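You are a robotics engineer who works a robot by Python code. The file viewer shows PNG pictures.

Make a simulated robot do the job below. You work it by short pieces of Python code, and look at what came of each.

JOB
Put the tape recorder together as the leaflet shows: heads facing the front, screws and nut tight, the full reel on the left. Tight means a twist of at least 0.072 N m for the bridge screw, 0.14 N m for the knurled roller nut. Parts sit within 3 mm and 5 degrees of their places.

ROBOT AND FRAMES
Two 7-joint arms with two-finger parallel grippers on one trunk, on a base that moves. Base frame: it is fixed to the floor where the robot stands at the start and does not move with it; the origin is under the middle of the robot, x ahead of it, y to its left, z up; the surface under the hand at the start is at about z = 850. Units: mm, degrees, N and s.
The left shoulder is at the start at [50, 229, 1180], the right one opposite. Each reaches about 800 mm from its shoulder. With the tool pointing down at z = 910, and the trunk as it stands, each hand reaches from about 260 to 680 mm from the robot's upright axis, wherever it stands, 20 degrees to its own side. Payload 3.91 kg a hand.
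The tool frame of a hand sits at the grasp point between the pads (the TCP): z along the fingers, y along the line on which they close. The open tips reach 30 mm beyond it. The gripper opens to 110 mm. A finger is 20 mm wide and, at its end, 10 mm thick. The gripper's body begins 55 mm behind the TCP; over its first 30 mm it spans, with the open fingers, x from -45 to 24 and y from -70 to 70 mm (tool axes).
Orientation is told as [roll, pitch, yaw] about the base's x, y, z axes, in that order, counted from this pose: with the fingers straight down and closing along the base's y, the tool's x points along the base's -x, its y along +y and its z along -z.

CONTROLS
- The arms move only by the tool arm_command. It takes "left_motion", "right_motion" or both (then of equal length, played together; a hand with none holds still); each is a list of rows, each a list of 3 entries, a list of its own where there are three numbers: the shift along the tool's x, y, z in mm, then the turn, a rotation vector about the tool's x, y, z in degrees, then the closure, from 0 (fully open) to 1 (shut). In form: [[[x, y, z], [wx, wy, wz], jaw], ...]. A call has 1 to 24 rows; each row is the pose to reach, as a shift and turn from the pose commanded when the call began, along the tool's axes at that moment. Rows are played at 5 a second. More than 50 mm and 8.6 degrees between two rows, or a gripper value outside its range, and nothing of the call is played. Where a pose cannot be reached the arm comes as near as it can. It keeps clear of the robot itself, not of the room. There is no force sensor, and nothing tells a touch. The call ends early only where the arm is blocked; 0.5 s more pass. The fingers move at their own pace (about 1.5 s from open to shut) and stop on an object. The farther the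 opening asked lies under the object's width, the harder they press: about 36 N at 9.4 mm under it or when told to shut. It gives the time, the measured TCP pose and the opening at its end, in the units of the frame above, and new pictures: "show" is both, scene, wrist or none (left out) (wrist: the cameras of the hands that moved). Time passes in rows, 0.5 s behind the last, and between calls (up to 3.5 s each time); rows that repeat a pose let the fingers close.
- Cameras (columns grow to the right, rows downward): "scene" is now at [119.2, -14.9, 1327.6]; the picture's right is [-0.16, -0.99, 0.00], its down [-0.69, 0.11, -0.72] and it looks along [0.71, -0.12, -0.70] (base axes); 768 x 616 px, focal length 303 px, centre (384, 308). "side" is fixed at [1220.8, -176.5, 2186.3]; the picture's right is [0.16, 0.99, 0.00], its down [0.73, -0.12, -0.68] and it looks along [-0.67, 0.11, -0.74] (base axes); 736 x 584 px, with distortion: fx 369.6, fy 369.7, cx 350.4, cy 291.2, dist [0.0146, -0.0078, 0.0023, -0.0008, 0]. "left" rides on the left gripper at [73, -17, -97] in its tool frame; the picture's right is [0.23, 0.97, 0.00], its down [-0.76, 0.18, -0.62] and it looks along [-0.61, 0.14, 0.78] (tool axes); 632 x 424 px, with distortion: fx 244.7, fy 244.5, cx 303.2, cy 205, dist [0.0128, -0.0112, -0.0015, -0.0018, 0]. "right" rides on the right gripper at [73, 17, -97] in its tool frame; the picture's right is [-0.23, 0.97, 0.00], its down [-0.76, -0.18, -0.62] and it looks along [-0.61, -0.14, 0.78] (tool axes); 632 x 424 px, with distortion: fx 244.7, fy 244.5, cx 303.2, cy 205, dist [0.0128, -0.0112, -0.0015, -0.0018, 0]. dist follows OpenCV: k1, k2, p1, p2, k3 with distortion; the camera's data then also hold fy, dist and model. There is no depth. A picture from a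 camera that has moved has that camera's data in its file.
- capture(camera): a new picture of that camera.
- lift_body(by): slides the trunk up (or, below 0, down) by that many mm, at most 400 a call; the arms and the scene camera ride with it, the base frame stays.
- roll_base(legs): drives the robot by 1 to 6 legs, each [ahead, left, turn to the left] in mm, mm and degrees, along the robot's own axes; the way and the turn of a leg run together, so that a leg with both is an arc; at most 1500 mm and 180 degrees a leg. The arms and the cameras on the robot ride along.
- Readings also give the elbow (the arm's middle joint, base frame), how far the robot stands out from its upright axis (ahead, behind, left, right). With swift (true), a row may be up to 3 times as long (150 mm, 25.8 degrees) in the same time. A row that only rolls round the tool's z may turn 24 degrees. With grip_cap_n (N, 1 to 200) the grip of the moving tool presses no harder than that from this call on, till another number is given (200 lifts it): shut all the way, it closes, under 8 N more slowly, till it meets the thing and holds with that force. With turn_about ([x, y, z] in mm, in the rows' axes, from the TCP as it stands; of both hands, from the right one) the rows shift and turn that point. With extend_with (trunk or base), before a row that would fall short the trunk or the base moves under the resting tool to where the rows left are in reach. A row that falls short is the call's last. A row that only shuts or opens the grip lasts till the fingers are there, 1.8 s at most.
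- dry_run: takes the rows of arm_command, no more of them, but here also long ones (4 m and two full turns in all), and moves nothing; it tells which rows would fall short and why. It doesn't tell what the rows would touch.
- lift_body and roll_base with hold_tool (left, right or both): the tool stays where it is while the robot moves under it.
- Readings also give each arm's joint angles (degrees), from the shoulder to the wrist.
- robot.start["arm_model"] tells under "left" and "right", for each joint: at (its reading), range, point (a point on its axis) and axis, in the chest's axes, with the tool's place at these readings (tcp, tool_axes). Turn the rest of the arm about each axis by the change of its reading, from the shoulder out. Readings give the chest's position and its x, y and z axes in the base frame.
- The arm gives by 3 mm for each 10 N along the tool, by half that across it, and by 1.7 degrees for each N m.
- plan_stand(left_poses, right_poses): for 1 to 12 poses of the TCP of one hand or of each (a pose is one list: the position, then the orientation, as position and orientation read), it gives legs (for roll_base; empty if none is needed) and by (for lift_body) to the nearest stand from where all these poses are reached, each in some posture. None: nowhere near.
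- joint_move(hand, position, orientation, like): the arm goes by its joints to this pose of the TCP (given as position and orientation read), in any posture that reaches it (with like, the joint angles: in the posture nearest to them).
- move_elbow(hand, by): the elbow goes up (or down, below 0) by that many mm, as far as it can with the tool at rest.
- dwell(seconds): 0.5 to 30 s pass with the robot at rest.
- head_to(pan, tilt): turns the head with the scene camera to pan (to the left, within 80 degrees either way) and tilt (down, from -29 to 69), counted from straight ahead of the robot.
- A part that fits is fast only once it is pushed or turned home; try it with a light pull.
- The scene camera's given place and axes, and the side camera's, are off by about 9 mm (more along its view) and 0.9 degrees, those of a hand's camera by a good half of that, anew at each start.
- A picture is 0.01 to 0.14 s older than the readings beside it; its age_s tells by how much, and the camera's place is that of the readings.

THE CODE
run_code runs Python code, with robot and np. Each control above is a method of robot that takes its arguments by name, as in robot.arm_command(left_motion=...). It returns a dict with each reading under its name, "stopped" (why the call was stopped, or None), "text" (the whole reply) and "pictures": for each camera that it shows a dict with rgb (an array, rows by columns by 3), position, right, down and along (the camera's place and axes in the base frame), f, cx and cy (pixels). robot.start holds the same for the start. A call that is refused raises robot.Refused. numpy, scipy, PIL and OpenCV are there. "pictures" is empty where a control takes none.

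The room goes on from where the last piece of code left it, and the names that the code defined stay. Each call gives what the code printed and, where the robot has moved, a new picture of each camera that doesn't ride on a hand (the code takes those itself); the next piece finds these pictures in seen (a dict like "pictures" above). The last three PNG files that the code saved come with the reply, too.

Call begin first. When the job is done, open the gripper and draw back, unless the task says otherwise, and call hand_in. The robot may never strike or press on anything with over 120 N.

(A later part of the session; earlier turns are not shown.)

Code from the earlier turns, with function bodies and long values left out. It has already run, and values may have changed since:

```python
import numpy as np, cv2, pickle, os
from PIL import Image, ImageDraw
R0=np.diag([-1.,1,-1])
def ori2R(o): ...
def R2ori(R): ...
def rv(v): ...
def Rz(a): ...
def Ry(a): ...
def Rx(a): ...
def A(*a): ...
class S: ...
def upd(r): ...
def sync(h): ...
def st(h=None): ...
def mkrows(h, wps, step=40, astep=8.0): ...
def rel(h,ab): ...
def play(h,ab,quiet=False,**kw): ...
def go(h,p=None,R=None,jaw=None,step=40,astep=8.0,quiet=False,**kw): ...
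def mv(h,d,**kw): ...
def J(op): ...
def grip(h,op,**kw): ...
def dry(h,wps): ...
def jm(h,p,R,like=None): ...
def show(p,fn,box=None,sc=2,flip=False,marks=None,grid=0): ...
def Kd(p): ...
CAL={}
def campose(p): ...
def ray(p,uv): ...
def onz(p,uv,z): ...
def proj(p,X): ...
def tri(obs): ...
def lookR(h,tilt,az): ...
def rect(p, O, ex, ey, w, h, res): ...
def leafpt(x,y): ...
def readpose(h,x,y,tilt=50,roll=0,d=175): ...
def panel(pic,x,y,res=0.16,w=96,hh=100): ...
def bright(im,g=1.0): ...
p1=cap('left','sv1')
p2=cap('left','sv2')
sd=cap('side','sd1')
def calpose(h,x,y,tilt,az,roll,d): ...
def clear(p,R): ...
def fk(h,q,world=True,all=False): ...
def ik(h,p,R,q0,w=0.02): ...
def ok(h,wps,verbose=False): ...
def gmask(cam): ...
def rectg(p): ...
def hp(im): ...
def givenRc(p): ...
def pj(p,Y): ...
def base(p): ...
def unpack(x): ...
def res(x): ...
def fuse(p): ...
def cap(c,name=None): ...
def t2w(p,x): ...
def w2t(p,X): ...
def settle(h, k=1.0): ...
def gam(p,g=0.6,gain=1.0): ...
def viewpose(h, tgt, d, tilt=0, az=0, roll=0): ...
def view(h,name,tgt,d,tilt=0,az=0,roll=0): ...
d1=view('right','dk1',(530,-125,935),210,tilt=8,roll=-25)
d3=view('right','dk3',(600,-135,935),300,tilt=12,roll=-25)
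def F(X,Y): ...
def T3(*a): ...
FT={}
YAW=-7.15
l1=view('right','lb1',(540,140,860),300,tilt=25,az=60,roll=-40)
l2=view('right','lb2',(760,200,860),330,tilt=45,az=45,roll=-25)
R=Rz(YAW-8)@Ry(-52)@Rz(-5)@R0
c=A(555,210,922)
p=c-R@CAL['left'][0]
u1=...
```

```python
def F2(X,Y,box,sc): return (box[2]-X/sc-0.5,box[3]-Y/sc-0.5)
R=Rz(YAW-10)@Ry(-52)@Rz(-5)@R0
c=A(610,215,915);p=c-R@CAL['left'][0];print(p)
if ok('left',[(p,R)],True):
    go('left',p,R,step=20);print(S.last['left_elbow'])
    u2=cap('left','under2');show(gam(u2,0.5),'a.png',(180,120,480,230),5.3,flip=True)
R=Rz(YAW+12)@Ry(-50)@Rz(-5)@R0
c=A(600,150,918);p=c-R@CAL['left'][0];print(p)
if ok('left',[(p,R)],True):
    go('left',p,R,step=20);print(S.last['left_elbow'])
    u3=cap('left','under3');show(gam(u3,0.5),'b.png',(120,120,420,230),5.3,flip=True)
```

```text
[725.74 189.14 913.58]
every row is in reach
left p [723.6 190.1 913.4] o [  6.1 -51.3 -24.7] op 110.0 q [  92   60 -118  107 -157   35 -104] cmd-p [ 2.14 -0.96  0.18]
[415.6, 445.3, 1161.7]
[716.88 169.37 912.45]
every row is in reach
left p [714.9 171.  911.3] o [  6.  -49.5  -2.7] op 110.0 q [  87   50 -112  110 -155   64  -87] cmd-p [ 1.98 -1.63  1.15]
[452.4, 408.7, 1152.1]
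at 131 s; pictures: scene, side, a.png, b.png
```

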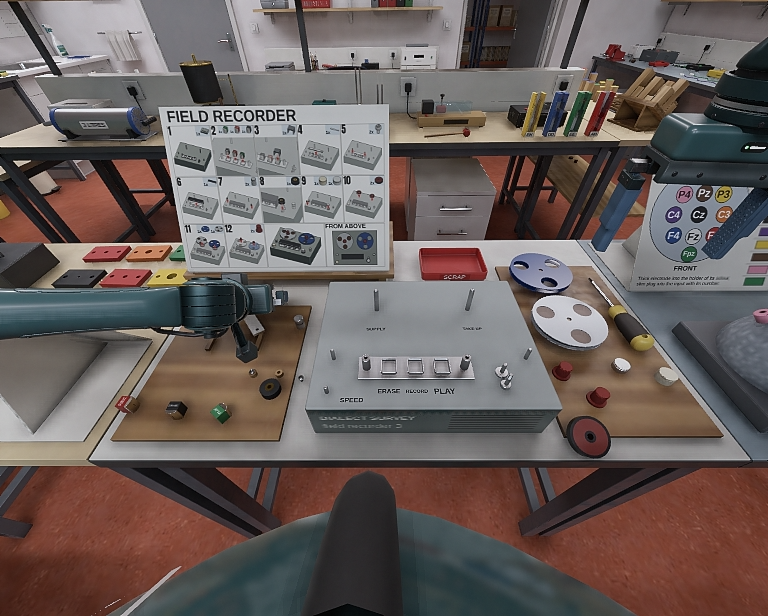

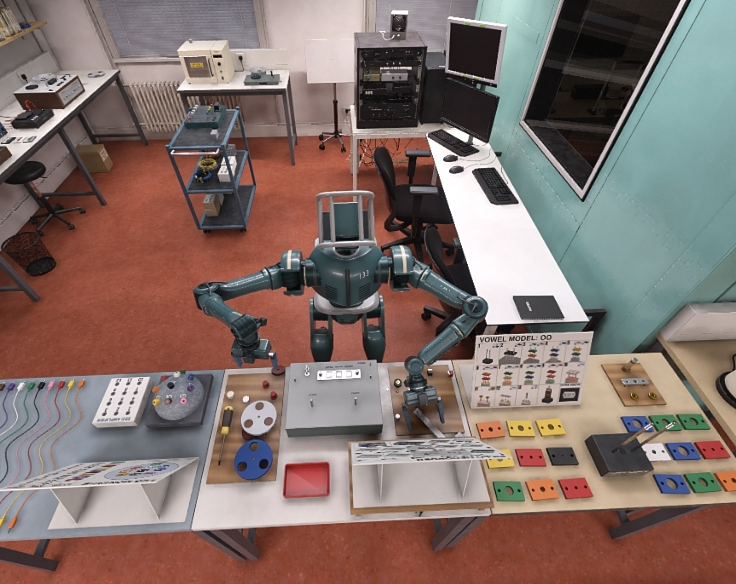

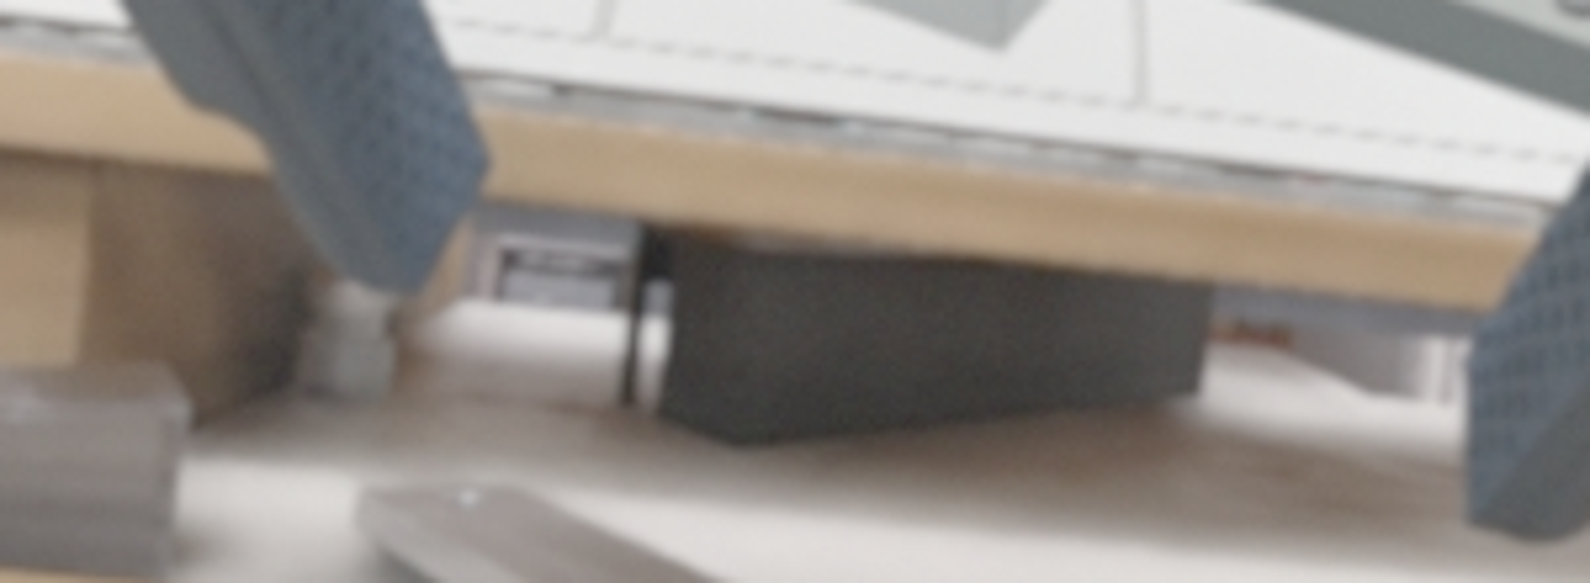

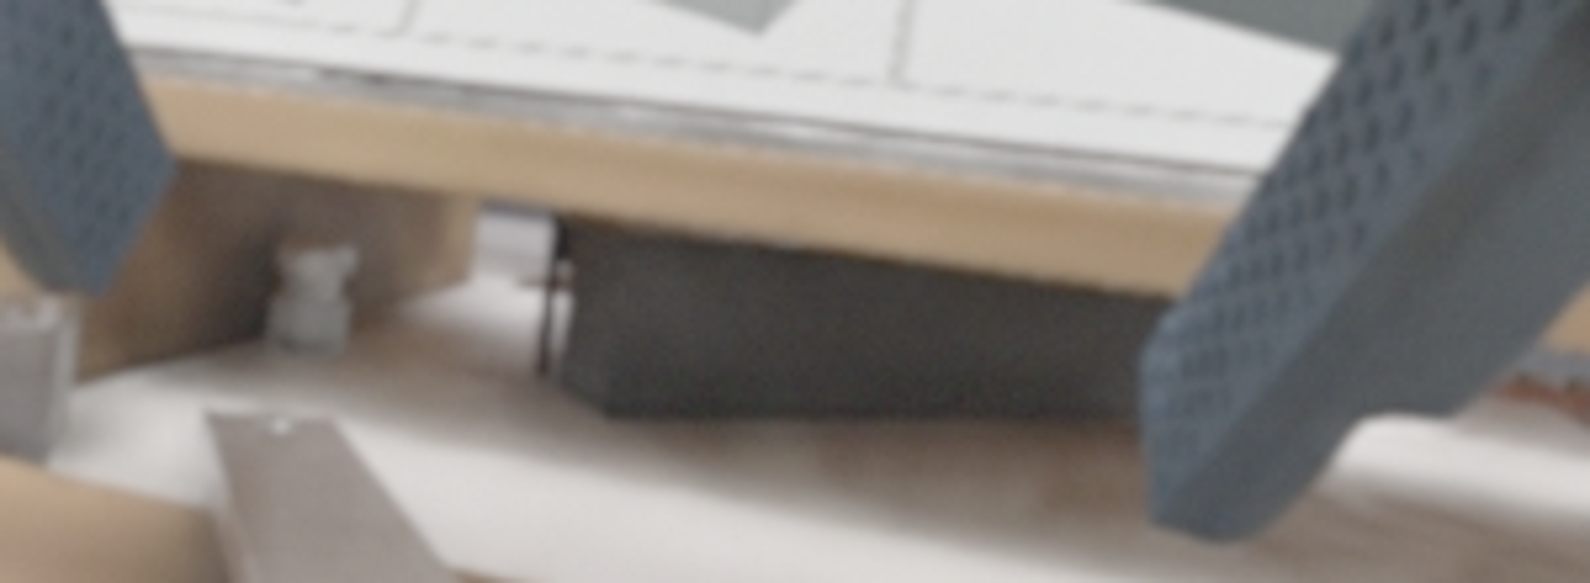

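```python
U2=lambda X,Y:F2(X,Y,(180,120,480,230),5.3)
U3=lambda X,Y:F2(X,Y,(120,120,420,230),5.3)
TY=Rz(YAW)
def tb(X): return np.array(X)@TY     # table-aligned coordinates (x ahead, y left)
def bt(X): return TY@np.array(X,float)
def pr(n,o):
    X,e=tri(o);print(n,'base',X,'table',tb(X),np.round(e,1),'| on 850:',[np.round(tb(onz(p,uv,850))[:2]).tolist() for p,uv in o]);return X
pr('cover near corner',[(u1,F(733,268)),(u2,U2(740,446)),(u3,U3(608,417)),(p2,F(815,232))])
pr('cover far corner',[(u1,F(926,253)),(u2,U2(1200,392))])
pr('cover leg',[(u1,F(691,253)),(u2,U2(627,404)),(u3,U3(543,375))])
pr('cover sidewall end',[(u1,F(703,258)),(u2,U2(658,414)),(u3,U3(560,382))])
pr('guide bottom front',[(u1,F(581,250)),(u2,U2(348,400)),(u3,U3(306,352))])
pr('guide top',[(u2,U2(352,290)),(u3,U3(317,253))])
pr('leg front top inner',[(u1,F(497,160)),(u2,U2(97,165))])
pr('leg back top inner',[(u1,F(627,177)),(u2,U2(474,208)),(u3,U3(477,200))])
pr('leg back bot inner',[(u1,F(623,213)),(u2,U2(460,297)),(u3,U3(470,280))])
pr('shelf FL top',[(u1,F(402,116)),(p1,F(598,22)),(l2,F(630,237))])
pr('shelf FL bot',[(u1,F(400,147)),(l2,F(634,256))])
pr('shelf FR top',[(d3,F(655,185)),(l1,F(1360,50))])
pr('right leg foot',[(d3,F(637,224)),(d3,F(637,224.1))])
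print('side: shelf back',tb(onz(sd,(349.5,511),915)),tb(onz(sd,(493,503),915)),'front',tb(onz(sd,(348,442),915)))
print('side: cover end',tb(onz(sd,(419,515),850)),tb(onz(sd,(421,512),850)),tb(onz(sd,(415.5,512),850)),'table far edge',tb(onz(sd,(420,517.5),850)))
print('deck corners',tb(FT['deckFR']),tb(onz(d3,F(414,329),933.5)),tb(onz(d3,F(1010,111),933.5)))
print('board',tb([736.07,66.16,857]),tb([768.04,314.27,856]))
```

```text
cover near corner base [865.47 192.18 850.79] table [834.82 298.41 850.79] [0.8 0.7 0.7 0.8] | on 850: [[842.0, 299.0], [836.0, 298.0], [835.0, 299.0], [838.0, 299.0]]
cover far corner base [938.59  62.45 855.28] table [923.52 178.78 855.28] [0.3 0.3] | on 850: [[958.0, 170.0], [952.0, 170.0]]
cover leg base [897.74 214.05 849.92] table [864.11 324.13 849.92] [0.8 0.4 0.5] | on 850: [[868.0, 324.0], [862.0, 324.0], [862.0, 323.0]]
cover sidewall end base [886.35 207.47 850.83] table [853.64 316.18 850.83] [0.3 0.4 0.2] | on 850: [[858.0, 316.0], [856.0, 317.0], [858.0, 318.0]]
guide bottom front base [887.06 269.37 849.1 ] table [846.63 377.69 849.1 ] [0.7 0.4 0.4] | on 850: [[845.0, 378.0], [842.0, 376.0], [841.0, 375.0]]
guide top base [894.03 272.23 870.58] table [853.2  381.39 870.58] [0.7 0.7] | on 850: [[974.0, 422.0], [982.0, 454.0]]
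leg front top inner base [821.53 295.02 897.05] table [778.42 394.98 897.05] [0.4 0.4] | on 850: [[1292.0, 628.0], [1283.0, 660.0]]
leg back top inner base [1003.59  264.63  878.89] table [962.85 387.49 878.89] [0.6 0.7 0.4] | on 850: [[1266.0, 463.0], [1275.0, 466.0], [1247.0, 508.0]]
leg back bot inner base [1008.96  265.52  852.11] table [968.07 389.04 852.11] [0.4 0.2 0.6] | on 850: [[984.0, 393.0], [982.0, 393.0], [977.0, 393.0]]
shelf FL top base [812.96 326.37 910.96] table [766.02 425.02 910.96] [1.5 1.6 1.8] | on 850: [[2281.0, 1346.0], [825.0, 473.0], [843.0, 512.0]]
shelf FL bot base [812.43 326.83 899.22] table [765.44 425.41 899.22] [0.2 0.2] | on 850: [[1318.0, 759.0], [821.0, 490.0]]
shelf FR top base [ 746.44 -110.39  915.17] table [754.37 -16.63 915.17] [1.8 1.8] | on 850: [[794.0, -17.0], [856.0, -63.0]]
right leg foot base [ 551.21  -89.85 1228.16] table [ 558.1   -20.54 1228.16] [0. 0.] | on 850: [[769.0, 2.0], [769.0, 2.0]]
side: shelf back [960.36 -15.17 915.  ] [955.11 422.94 915.  ] front [756.54 -12.98 915.  ]
side: cover end [965.59 203.19 850.  ] [957.67 210.86 850.  ] [957.03 193.49 850.  ] table far edge [972.44 205.2  850.  ]
deck corners [ 455.46 -227.21  933.85] [709.68 105.   933.5 ] [ 709.54 -229.64  933.5 ]
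board [722.11 157.26 857.  ] [722.95 407.42 856.  ]
at 131 s; pictures: none, as the robot has not moved
```

```python
lib5=r'''
def ortho(p,cx,cy,z,w=60,h=None,res=None,fn=None,grid=10,marks=None,g=None):
    # top view in table axes (x up, y left), centred on cx,cy at height z
    h=h or w
    res=res or max(w,h)/700.
    ys=cy+w/2-np.arange(int(w/res))*res;xs=cx+h/2-np.arange(int(h/res))*res
    X=np.stack(np.broadcast_arrays(xs[:,None],ys[None,:],np.full((1,1),float(z))),-1)@TY.T
    uv=proj(p,X.reshape(-1,3)).reshape(len(xs),len(ys),2).astype(np.float32)
    src=p['rgb'] if g is None else gam(p,g)['rgb']
    im=Image.fromarray(cv2.remap(src,uv[...,0],uv[...,1],cv2.INTER_CUBIC));d=ImageDraw.Draw(im)
    px=lambda x,y:((ys[0]-y)/res,(xs[0]-x)/res)
    if grid:
        for y in np.arange(np.ceil(ys[-1]/grid)*grid,ys[0],grid):
            a,_=px(0,y);d.line([a,0,a,7],fill=(255,255,0));d.text((a+2,7),'%g'%y,fill=(255,255,0))
        for x in np.arange(np.ceil(xs[-1]/grid)*grid,xs[0],grid):
            _,b=px(x,0);d.line([0,b,7,b],fill=(255,255,0));d.text((9,b-5),'%g'%x,fill=(255,255,0))
    if marks is not None:
        for m in marks:
            m=np.array(m,float)
            if m.ndim==1 and len(m)==2:
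                a,b=px(*m);d.line([a-6,b,a+6,b],fill=(255,0,255));d.line([a,b-6,a,b+6],fill=(255,0,255))
            elif m.ndim==1:
                a,b=px(m[0],m[1]);r=m[2]/res;d.ellipse([a-r,b-r,a+r,b+r],outline=(255,0,255))
            else: d.line([px(*q[:2]) for q in m],fill=(255,0,255))
    if fn: im.save(fn)
    return im
def hcat(ims,fn=None):
    H=max(i.height for i in ims);o=Image.new('RGB',(sum(i.width for i in ims),H));x=0
    for i in ims:o.paste(i,(x,0));x+=i.width
    if fn:o.save(fn)
    return o
def vcat(ims,fn=None):
    W=max(i.width for i in ims);o=Image.new('RGB',(W,sum(i.height for i in ims)));y=0
    for i in ims:o.paste(i,(0,y));y+=i.height
    if fn:o.save(fn)
    return o
def vview(p,ctr,w=60,n=600,lines=None,g=None,hh=None,up=None,ticks=True):
    # upright virtual camera aimed at ctr (table coords); w = width in mm at ctr. returns image and pixel->uv function
    o,Rc=campose(p);c=bt(ctr);a=c-o;D=np.linalg.norm(a);a/=D
    upv=A(0,0,1) if up is None else bt(up)
    if up is None and abs(a[2])>0.97: upv=bt([1,0,0])
    r=np.cross(a,upv);r/=np.linalg.norm(r);dn=np.cross(a,r);s=w/n;m=n if hh is None else int(hh/s)
    us=(np.arange(n)-n/2)*s;vs=(np.arange(m)-m/2)*s
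    X=c+us[None,:,None]*r+vs[:,None,None]*dn
    uv=proj(p,X.reshape(-1,3)).reshape(m,n,2).astype(np.float32)
    src=p['rgb'] if g is None else gam(p,g)['rgb']
    im=Image.fromarray(cv2.remap(src,uv[...,0],uv[...,1],cv2.INTER_CUBIC));d=ImageDraw.Draw(im)
    def topx(Q):
        Y=np.array(Q,float)@TY.T-o;k=D/(Y@a);return np.stack([(Y@r)*k/s+n/2,(Y@dn)*k/s+m/2],-1)
    for L in (lines or []):
        col=(255,0,255)
        if isinstance(L,tuple): L,col=L
        L=np.array(L,float)
        if L.ndim==1:
            x,y=topx(L);d.line([x-5,y,x+5,y],fill=col);d.line([x,y-5,x,y+5],fill=col)
        else: d.line([tuple(q) for q in topx(L)],fill=col)
    im.uv=lambda X_,Y_:proj(p,c+(X_-n/2)*s*r+(Y_-m/2)*s*dn)
    im.pic=p
    return im
def circ(c,r,n=48): 
    t=np.linspace(0,2*np.pi,n+1);return np.array(c,float)+np.c_[r*np.cos(t),r*np.sin(t),0*t]
def rectl(c,lx,ly,a=0):
    return np.array(c,float)+np.array([[lx,ly,0],[lx,-ly,0],[-lx,-ly,0],[-lx,ly,0],[lx,ly,0]])/2@Rz(a).T
def vtri(*a):
    X,e=tri([(im.pic,im.uv(*xy)) for im,xy in a]);return tb(X),np.round(e,2)
def vz(im,xy,z): return tb(onz(im.pic,im.uv(*xy),z))
def down(yaw,tilt=0): return Rz(YAW+yaw)@Ry(-tilt)@R0
def tgo(h,p,R=None,**kw): return go(h,bt(p),R,**kw)
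def tst(h): print(h,'table p',tb(S.p[h]),'aim',tb(S.cp[h]),'yaw',round(R2ori(S.R[h])[2]-YAW,1),'rp',R2ori(S.R[h])[:2],'op',S.op[h],'q',np.round(S.q[h]).astype(int),'elb',tb(S.last[h+'_elbow']).round())
'''
open('lib5.py','w').write(lib5);exec(lib5)
mv('left',[-30,0,90],quiet=True)
go('left',A(560,200,1030),down(0),quiet=True);settle('left');tst('left')
for nm,uv in(('black',(550,355)),('green',(678,425)),('red',(428,298))): print(nm,tb(onz(l1,F(*uv),878)))
for nm,uv,z in(('roller',(857,381),868),('screw1',(803,300),868),('cup2',(891,328),864),('screw2',(968,373),855)): print(nm,tb(onz(l1,F(*uv),z)))
h1=view('left','hd1',bt([470,250,865]),200,tilt=10,roll=13)
h2=view('left','hd2',bt([470,340,865]),200,tilt=15,az=45,roll=13)
show(h1,'a.png',(0,0,632,260),2.5,flip=True);show(h2,'b.png',(0,0,632,260),2.5,flip=True)
```

```text
left table p [ 528.42  269.87 1030.1 ] aim [ 527.97  268.87 1029.96] yaw -0.2 rp [-0.   0.5] op 110.0 q [ 108   63 -101  118  -80   91 -126] elb [ 336.  501. 1215.]
black [487.27 324.16 878.  ]
green [479.25 251.68 878.  ]
red [492.4  404.99 878.  ]
roller [523.75 188.89 868.  ]
screw1 [553.46 226.25 868.  ]
cup2 [554.43 182.07 864.  ]
screw2 [548.42 144.1  855.  ]
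hd1 [526.3 187.9 958.3] [ 100.   61. -107.  121.  -84.   85. -122.] elbow [410.8, 446.8, 1196.1] err [-3.42  0.91  1.49]
hd2 [521.6 291.7 960.5] [ 101.   82. -105.  123.  -90.   85.  -95.] elbow [312.2, 500.3, 1176.9] err [-1.04 -0.53  1.13]
at 137 s; pictures: scene, side, a.png, b.png
```

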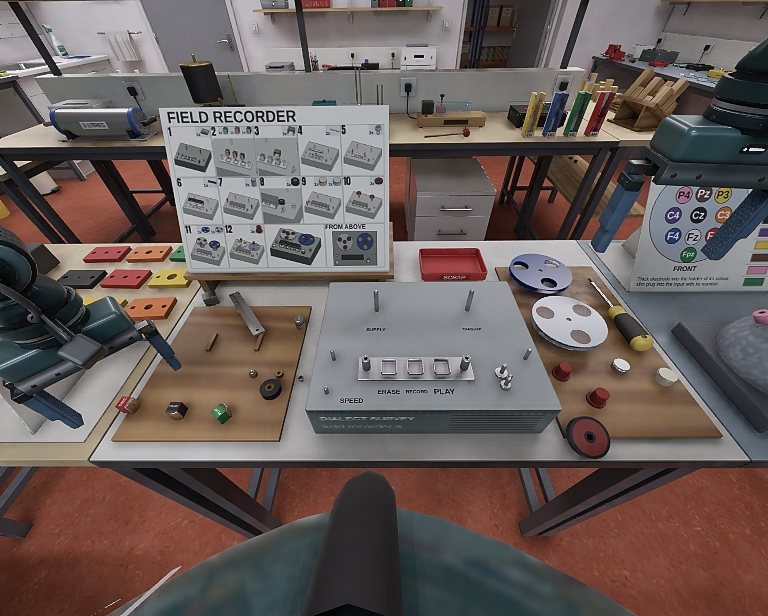

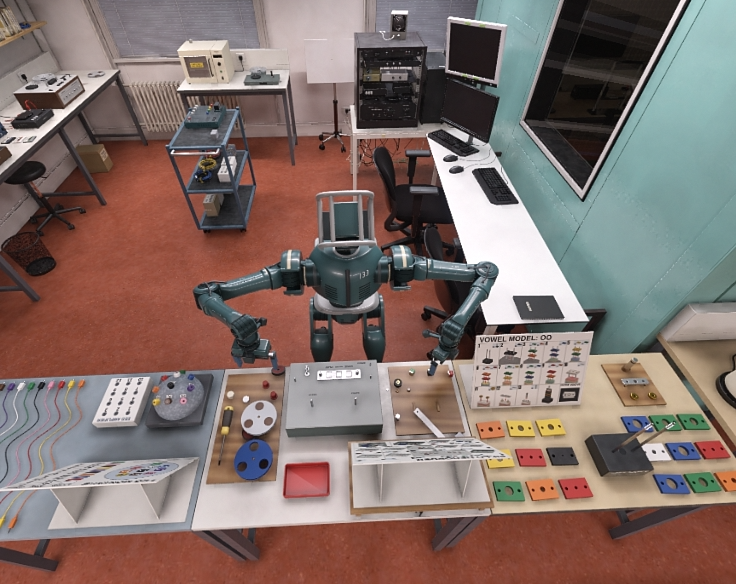

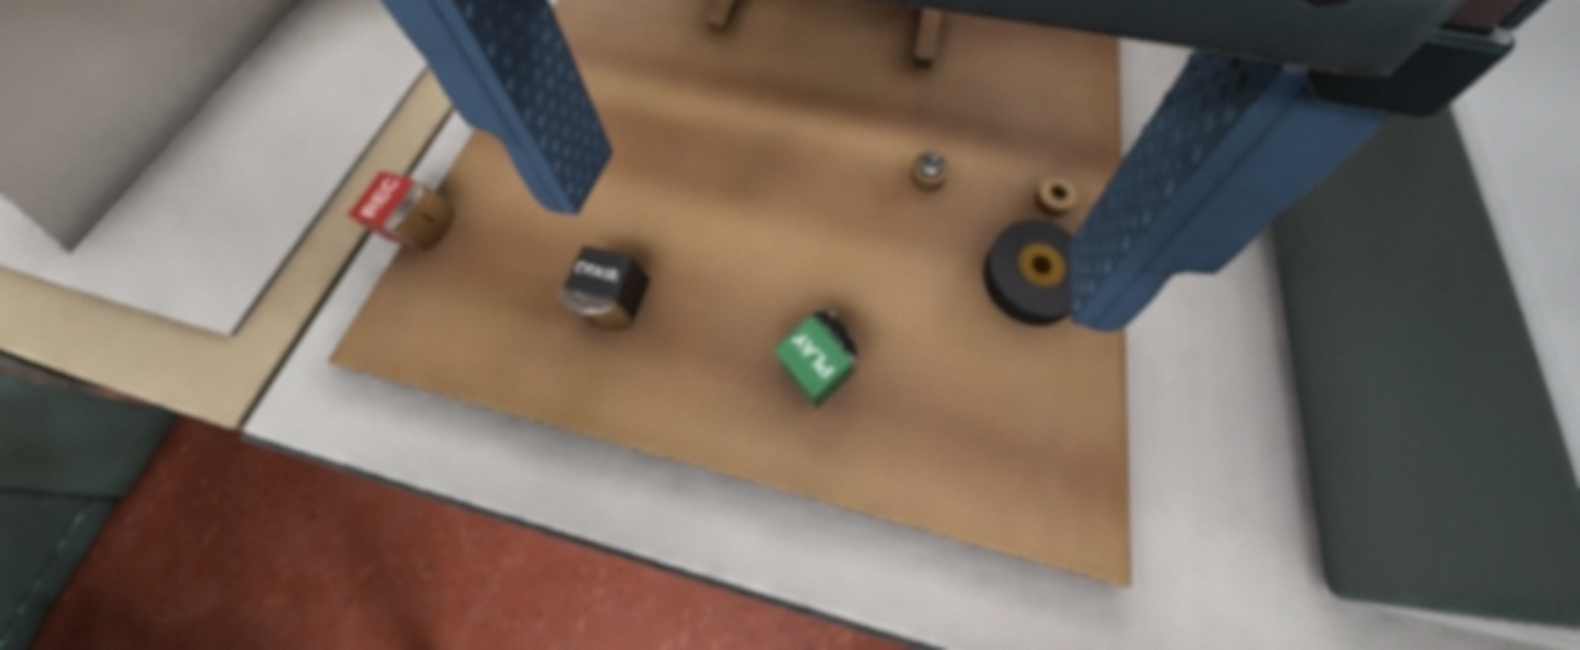

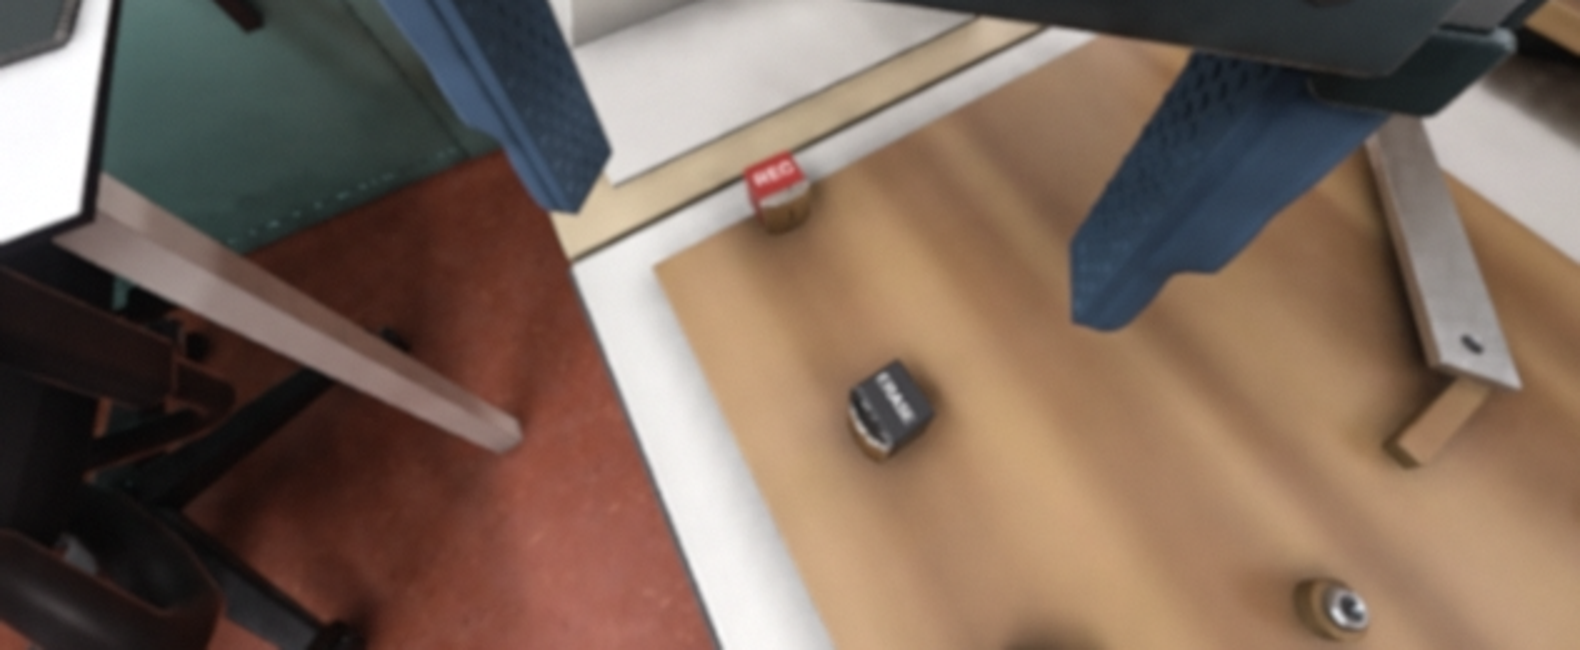

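```python
tgo('left',[500,250,1040],down(10),quiet=True);tst('left')
tgo('left',[500,200,1100],down(10),quiet=True)
r=upd(robot.head_to(pan=45,tilt=35));scL=cap('scene','scL')
show(scL,'a.png',sc=2,grid=50)
show(cap('side','sd2'),'b.png',(440,310,620,430),7,grid=10)
```

```text
left table p [ 501.38  250.05 1038.4 ] aim [ 500.  250. 1040.] yaw 10.2 rp [-0.1  0. ] op 110.0 q [ 112   63 -102  124  -78   91 -110] elb [ 332.  501. 1222.]
at 140 s; pictures: scene, side, a.png, b.png
```

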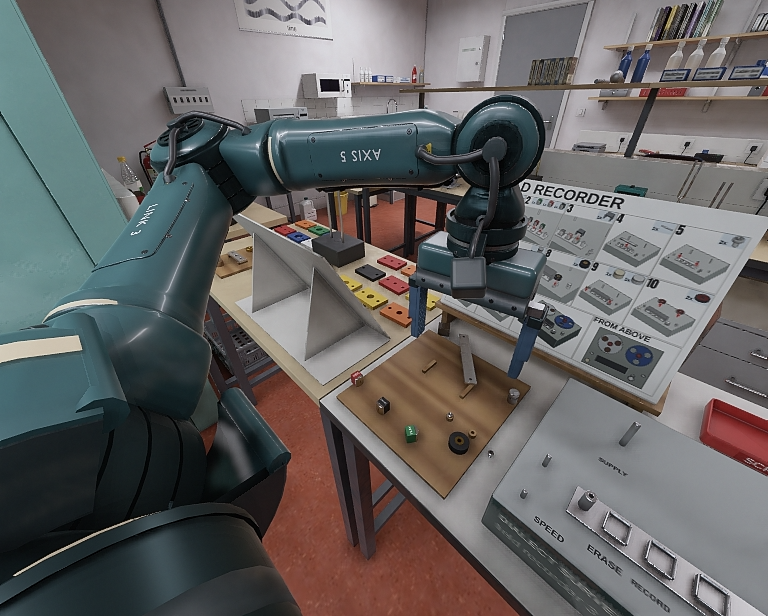

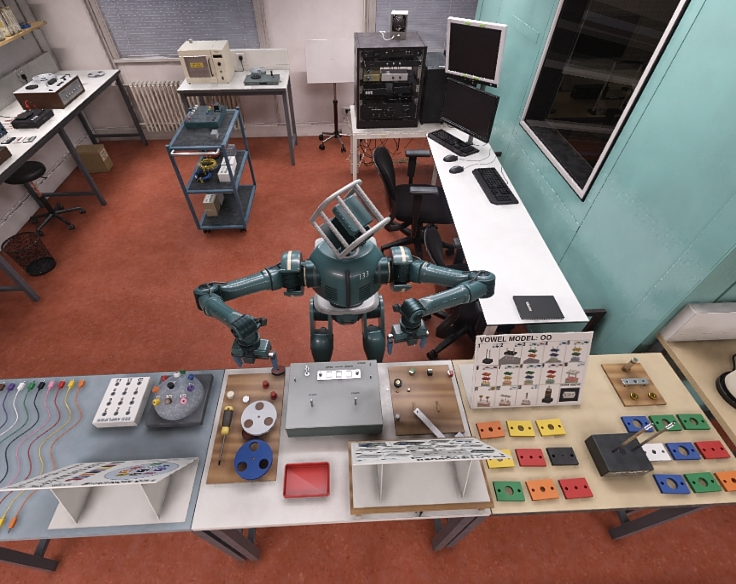

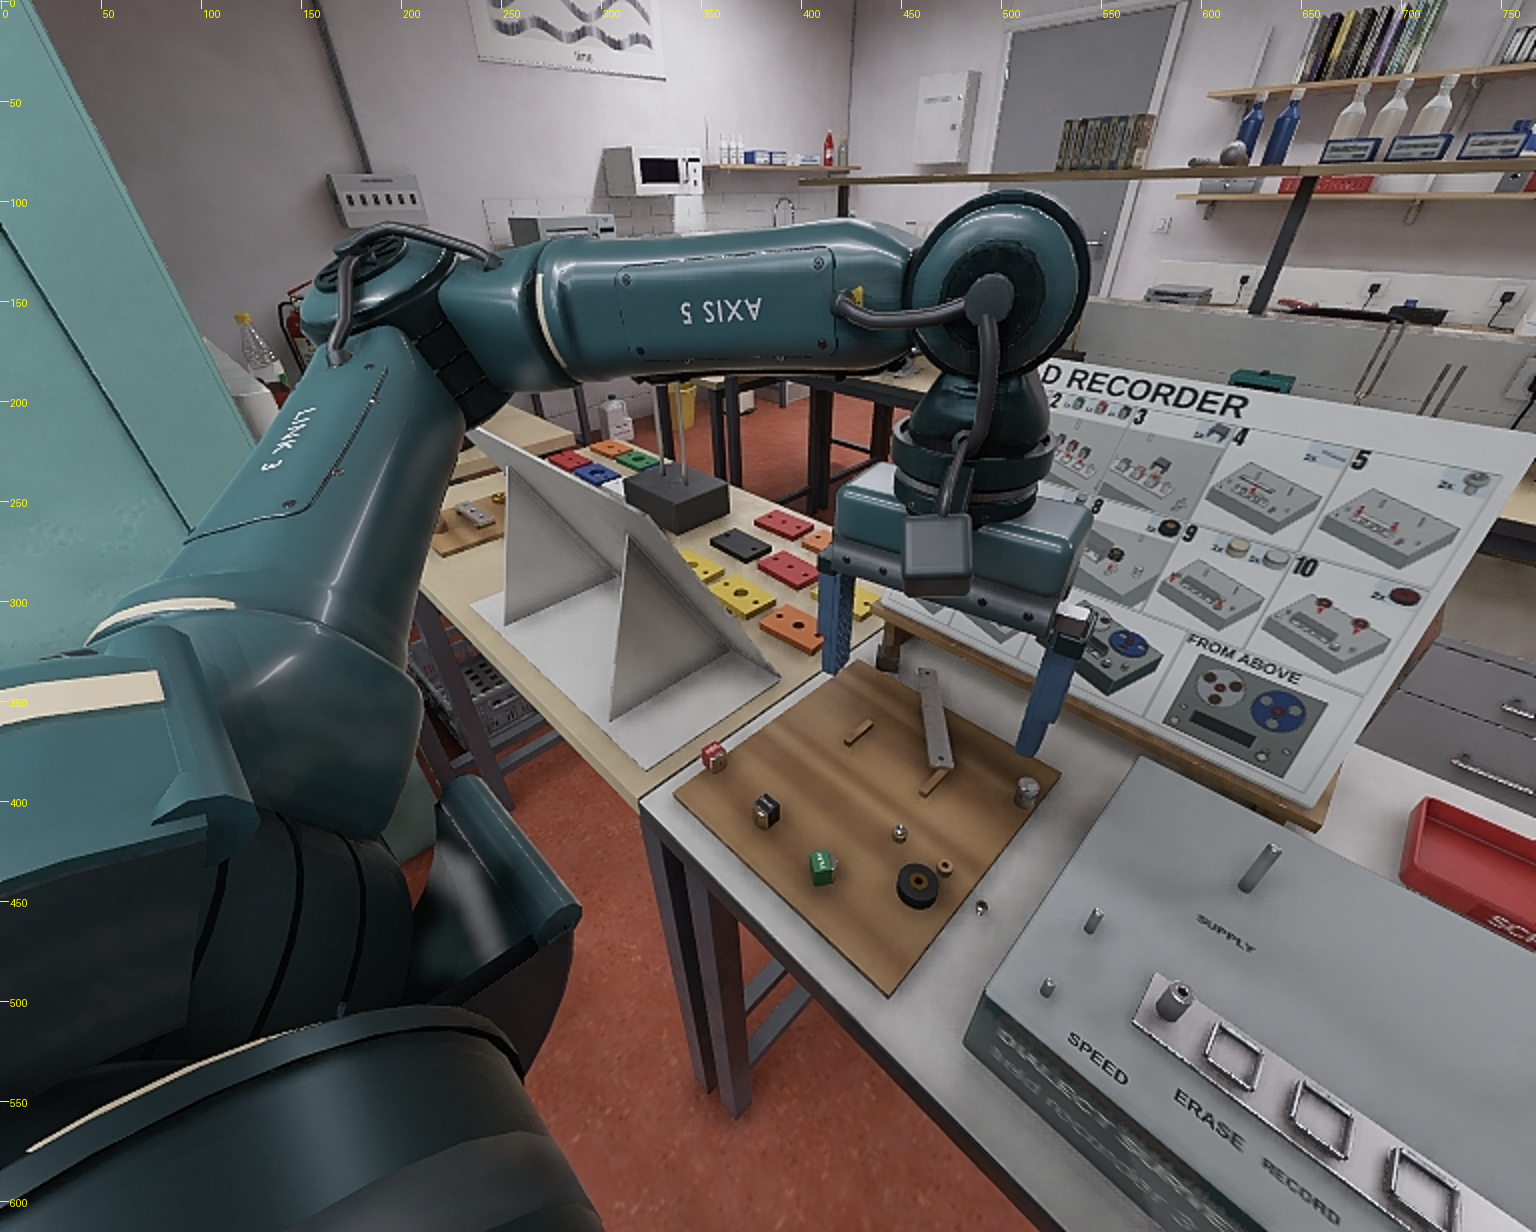

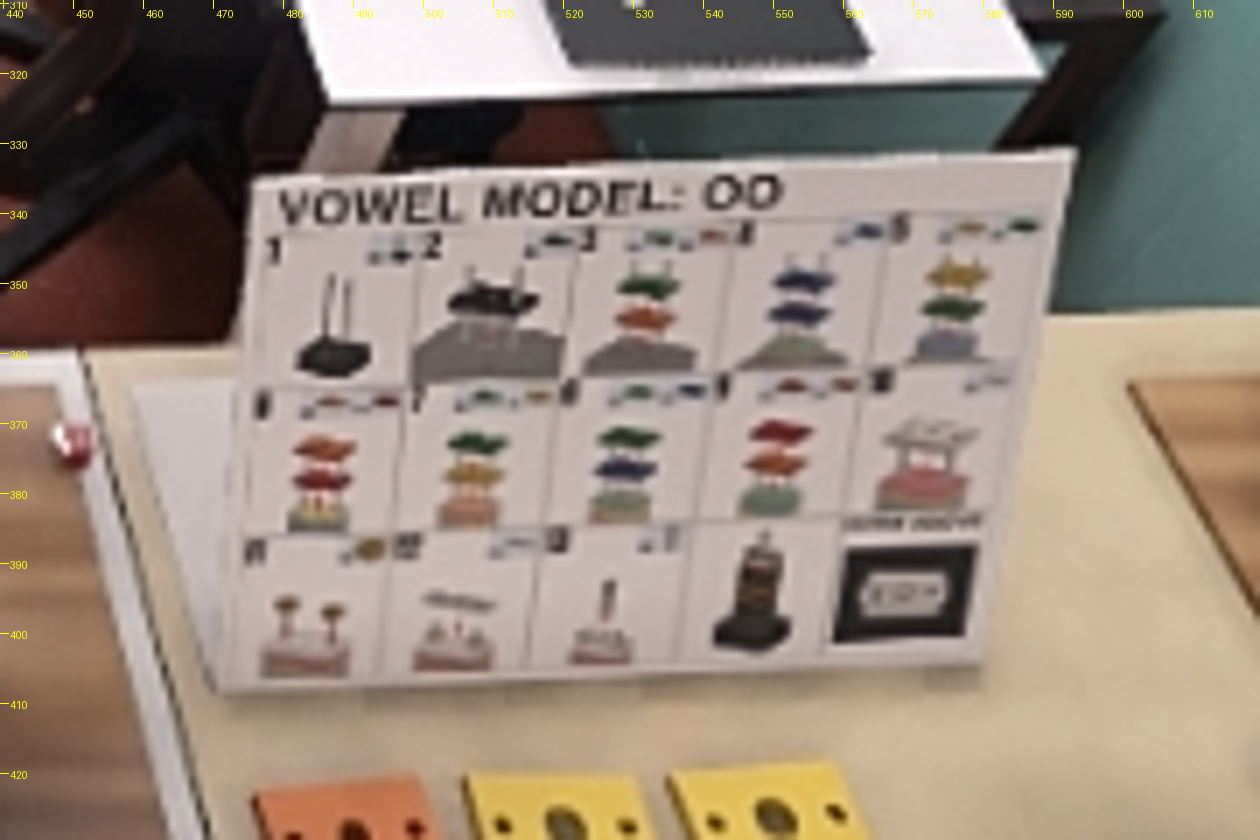

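```python
sd2=S.pics['sd2']
for a,b in(((322,256),(475.3,334.5)),((389,338),(470,408)),((323,385),(458,363.5))):
    X,e=tri([(scL,a),(sd2,b)]);print(tb(X),e)
upd(robot.head_to(pan=0,tilt=45))
ims=[]
for c in([487,324],[479,252],[492,403]):
    ims.append(hcat([ortho(p,c[0],c[1],877,w=45,res=0.09,g=0.7,grid=5) for p in(l1,h1,h2)]))
vcat(ims,'a.png')
```

```text
[ 474.17  449.91 1121.17] [2.97 2.97]
[626.72 452.26 861.16] [1.31 1.31]
[434.43 450.28 857.85] [2.43 2.43]
at 142 s; pictures: scene, side, a.png
```

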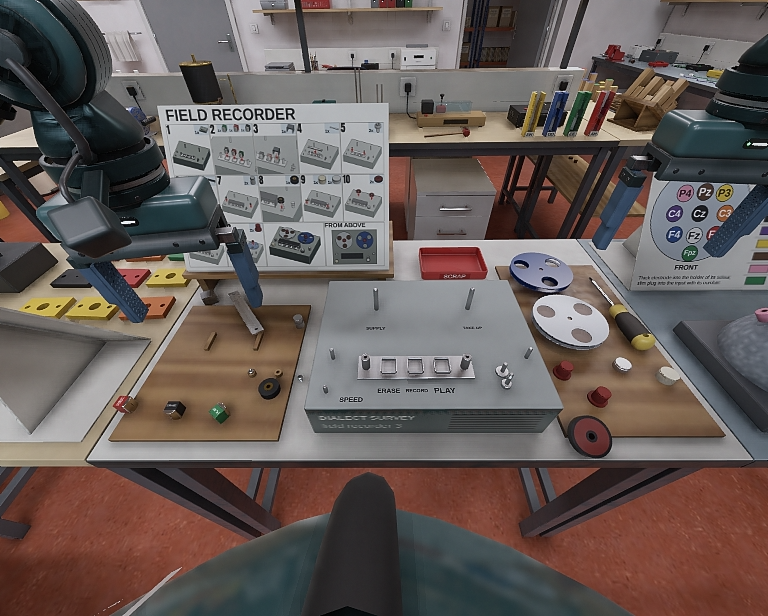

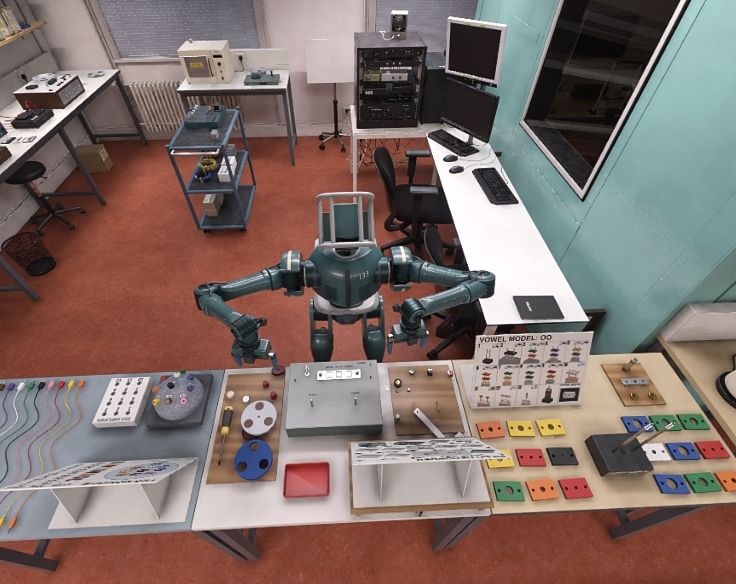

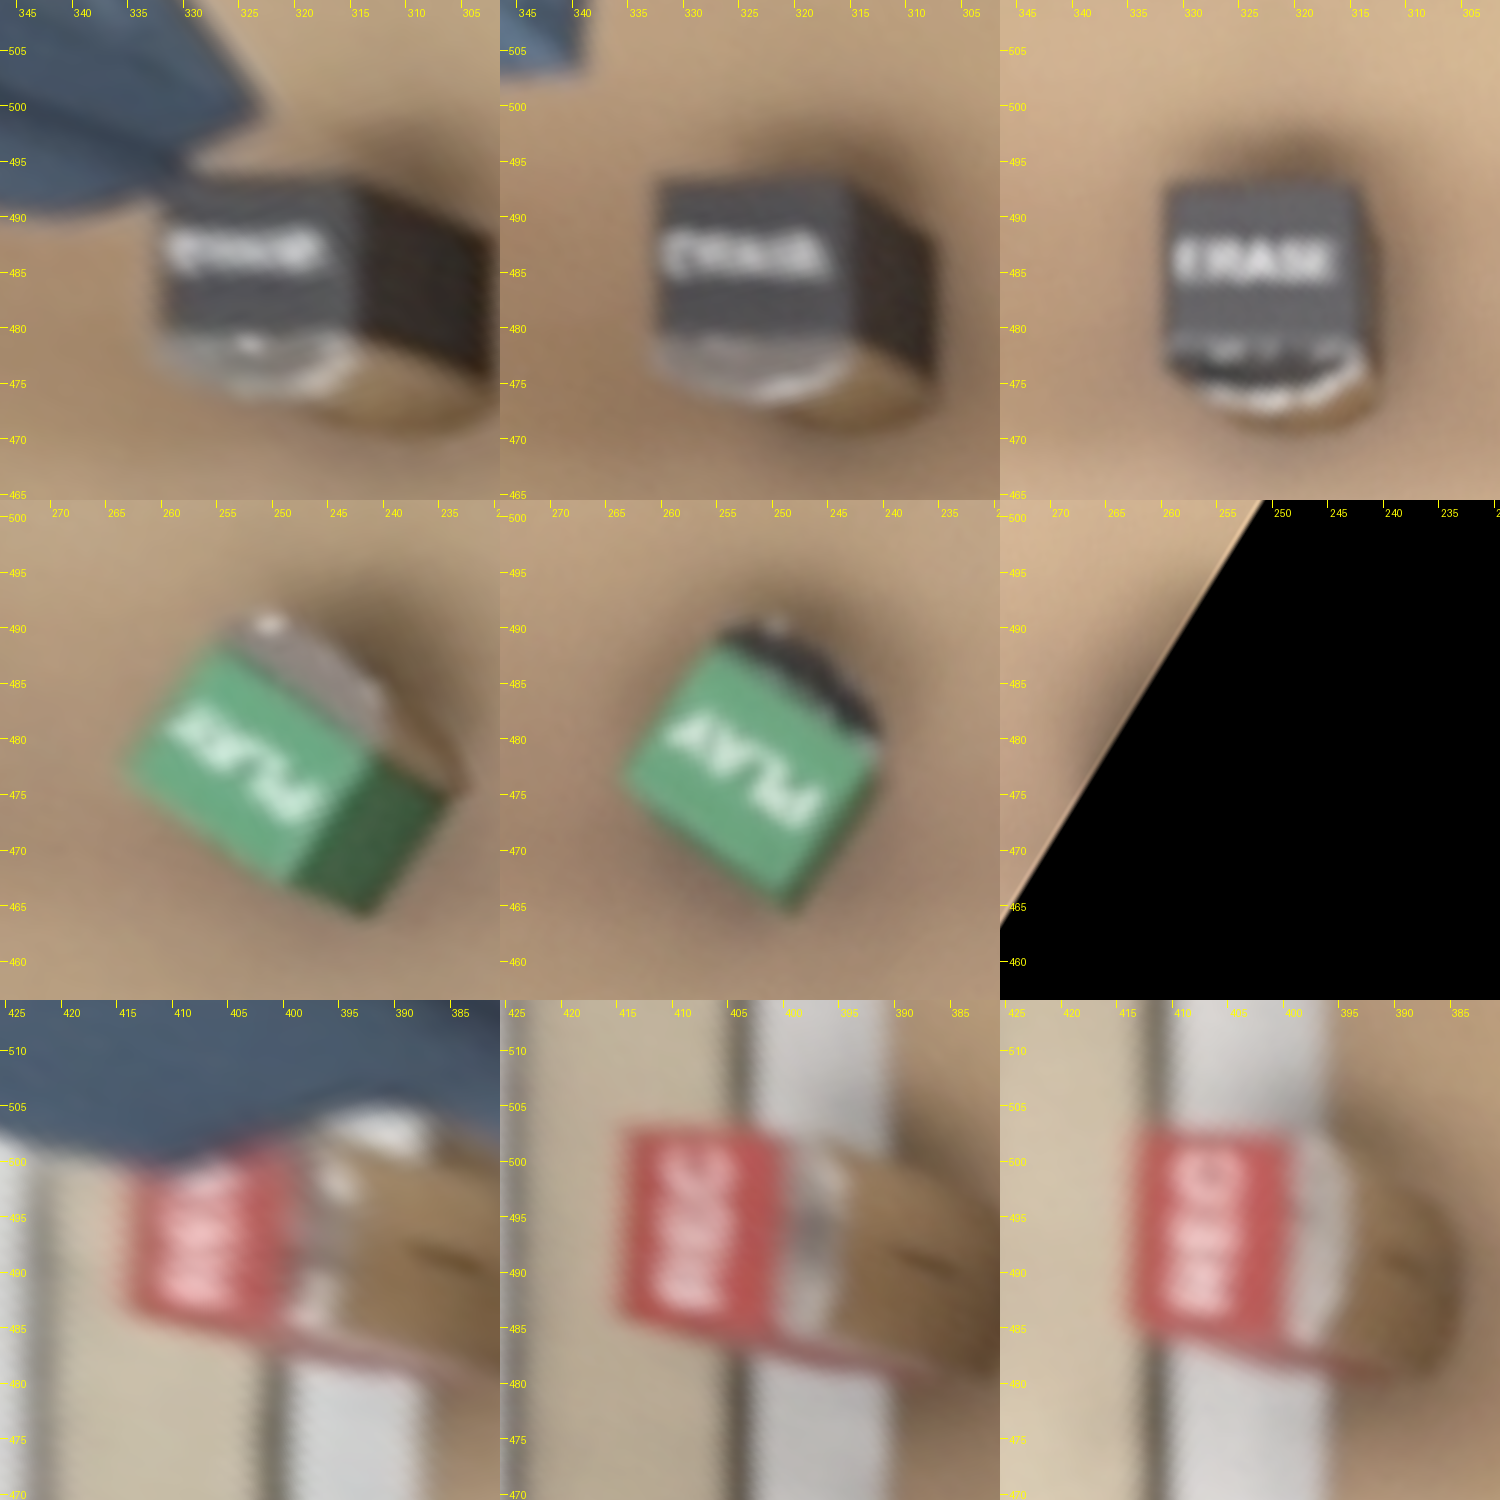

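```python
lib6=r'''
def segd(a,b,P):
    d=b-a;t=np.clip((P-a)@d/(d@d),0,1);return np.linalg.norm(P-(a+t[:,None]*d),axis=1)
def quadpts(o,e1,e2,n1=30,n2=30):
    return (np.array(o,float)+np.linspace(0,1,n1)[:,None,None]*np.array(e1,float)+np.linspace(0,1,n2)[None,:,None]*np.array(e2,float)).reshape(-1,3)
OBS={'vowel':quadpts([630,450,855],[-156,0,264],[0,420,0]),
     'leaflet':quadpts([762,-17,912],[157,0,272],[0,442,0]),
     'eeg':quadpts([790,-520,852],[152,0,264],[0,-420,0])}
def handpts(p,R,op=110):
    P=[]
    for sx in(-10,10):
        for sy in(-1,1): P+=[[sx,sy*(op/2+10),30],[sx,sy*(op/2+18),0],[sx,sy*(op/2+20),-50]]
    for x in(-45,-10,24):
        for y in(-72,-36,0,36,72): P+=[[x,y,-55],[x,y,-100]]
    for y in(-42,0,42): P+=[[89,y,-82],[106,y,-104],[55,y,-105]]
    return p+np.array(P,float)@R.T
def clr(h,p=None,R=None,q=None,op=None):
    if p is None: q=S.q[h]
    else: q,e=ik(h,p,R,S.q[h] if q is None else q)
    p,R,J_=fk(h,q,all=True);J_=tb(J_);H=tb(handpts(p,R,S.op[h] if op is None else op));out={}
    for k,P in OBS.items():
        a=min((segd(J_[1],J_[3],P)-62).min(),(segd(J_[3],J_[5],P)-50).min(),(segd(J_[5],tb(p-R[:,2]*100),P)-48).min())
        b=np.linalg.norm(H[:,None]-P[None],axis=2).min()
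        if min(a,b)<90: out[k]=(round(a),round(b))
    return out
'''
open('lib6.py','w').write(lib6);exec(lib6)
print('hd2 was',clr('left',S.pics['hd2']['tp'],S.pics['hd2']['tR'],S.pics['hd2']['q']))
tgo('left',[480,300,1100],down(10),quiet=True)
DC=A(515.4,-42.6,935)
tgo('right',[500,-150,1100],down(0),quiet=True);settle('right')
for nm,kw in (('dk4',dict(d=190,tilt=8,az=0,roll=-13)),('dk5',dict(d=185,tilt=35,az=0,roll=-13)),('dk6',dict(d=190,tilt=35,az=60,roll=-40)),('dk7',dict(d=200,tilt=25,az=-50,roll=-13)),('dk8',dict(d=200,tilt=15,az=-110,roll=-13))):
    tg=DC+A(-12,0,0)
    p,R=viewpose('right',bt(tg),**kw);print(tb(p),tb(handpts(p,R))[:,2].min(),clr('right',p,R))
    if tb(handpts(p,R))[:,2].min()>968: view('right',nm,bt(tg),**kw)
ks=[k for k in('dk1','dk4','dk5','dk6','dk7','dk8') if k in S.pics]
ims=[ortho(S.pics[k],505,-42.6,933.5,w=200,h=90,res=0.25) for k in ks]
vcat([hcat(ims[i:i+2]) for i in range(0,len(ims),2)],'a.png')
```

```text
hd2 was {'vowel': (26, 40)}
[ 531.36  -46.78 1016.1 ] 984.9020440651581 {}
dk4 [ 521.2 -111.5 1015.7] [  96.   25.  -91.  103.  -76.   92. -101.] elbow [435.6, -397.2, 1197.9] err [ 0.21 -1.05  0.4 ]
[ 494.33  -47.11 1015.85] 984.224244918681 {}
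dk5 [ 486.9 -107.  1015.8] [103.  27. -96. 128. -99.  86. -77.] elbow [425.8, -401.5, 1231.2] err [-2.28 -1.27  0.05]
[ 504.87  -61.06 1018.86] 978.4584199612566 {}
dk6 [ 493.  -120.9 1019.1] [  97.   41.  -91.  127.  -92.   73. -125.] elbow [383.3, -464.3, 1201.7] err [ 0.34 -2.53 -0.24]
[ 499.98  -44.   1029.8 ] 998.6989017252388 {}
dk7 [ 490.6 -104.6 1031. ] [104.  22. -95. 116. -83.  91. -37.] elbow [437.6, -380.5, 1239.2] err [ 0.02 -1.29 -1.2 ]
[ 494.84  -55.82 1028.55] 998.2230069093051 {}
dk8 [ 483.7 -116.6 1029. ] [104.  30. -95. 119. -79.  84.  18.] elbow [415.7, -419.2, 1235.7] err [ 0.34 -0.38 -0.45]
at 153 s; pictures: scene, side, a.png
```

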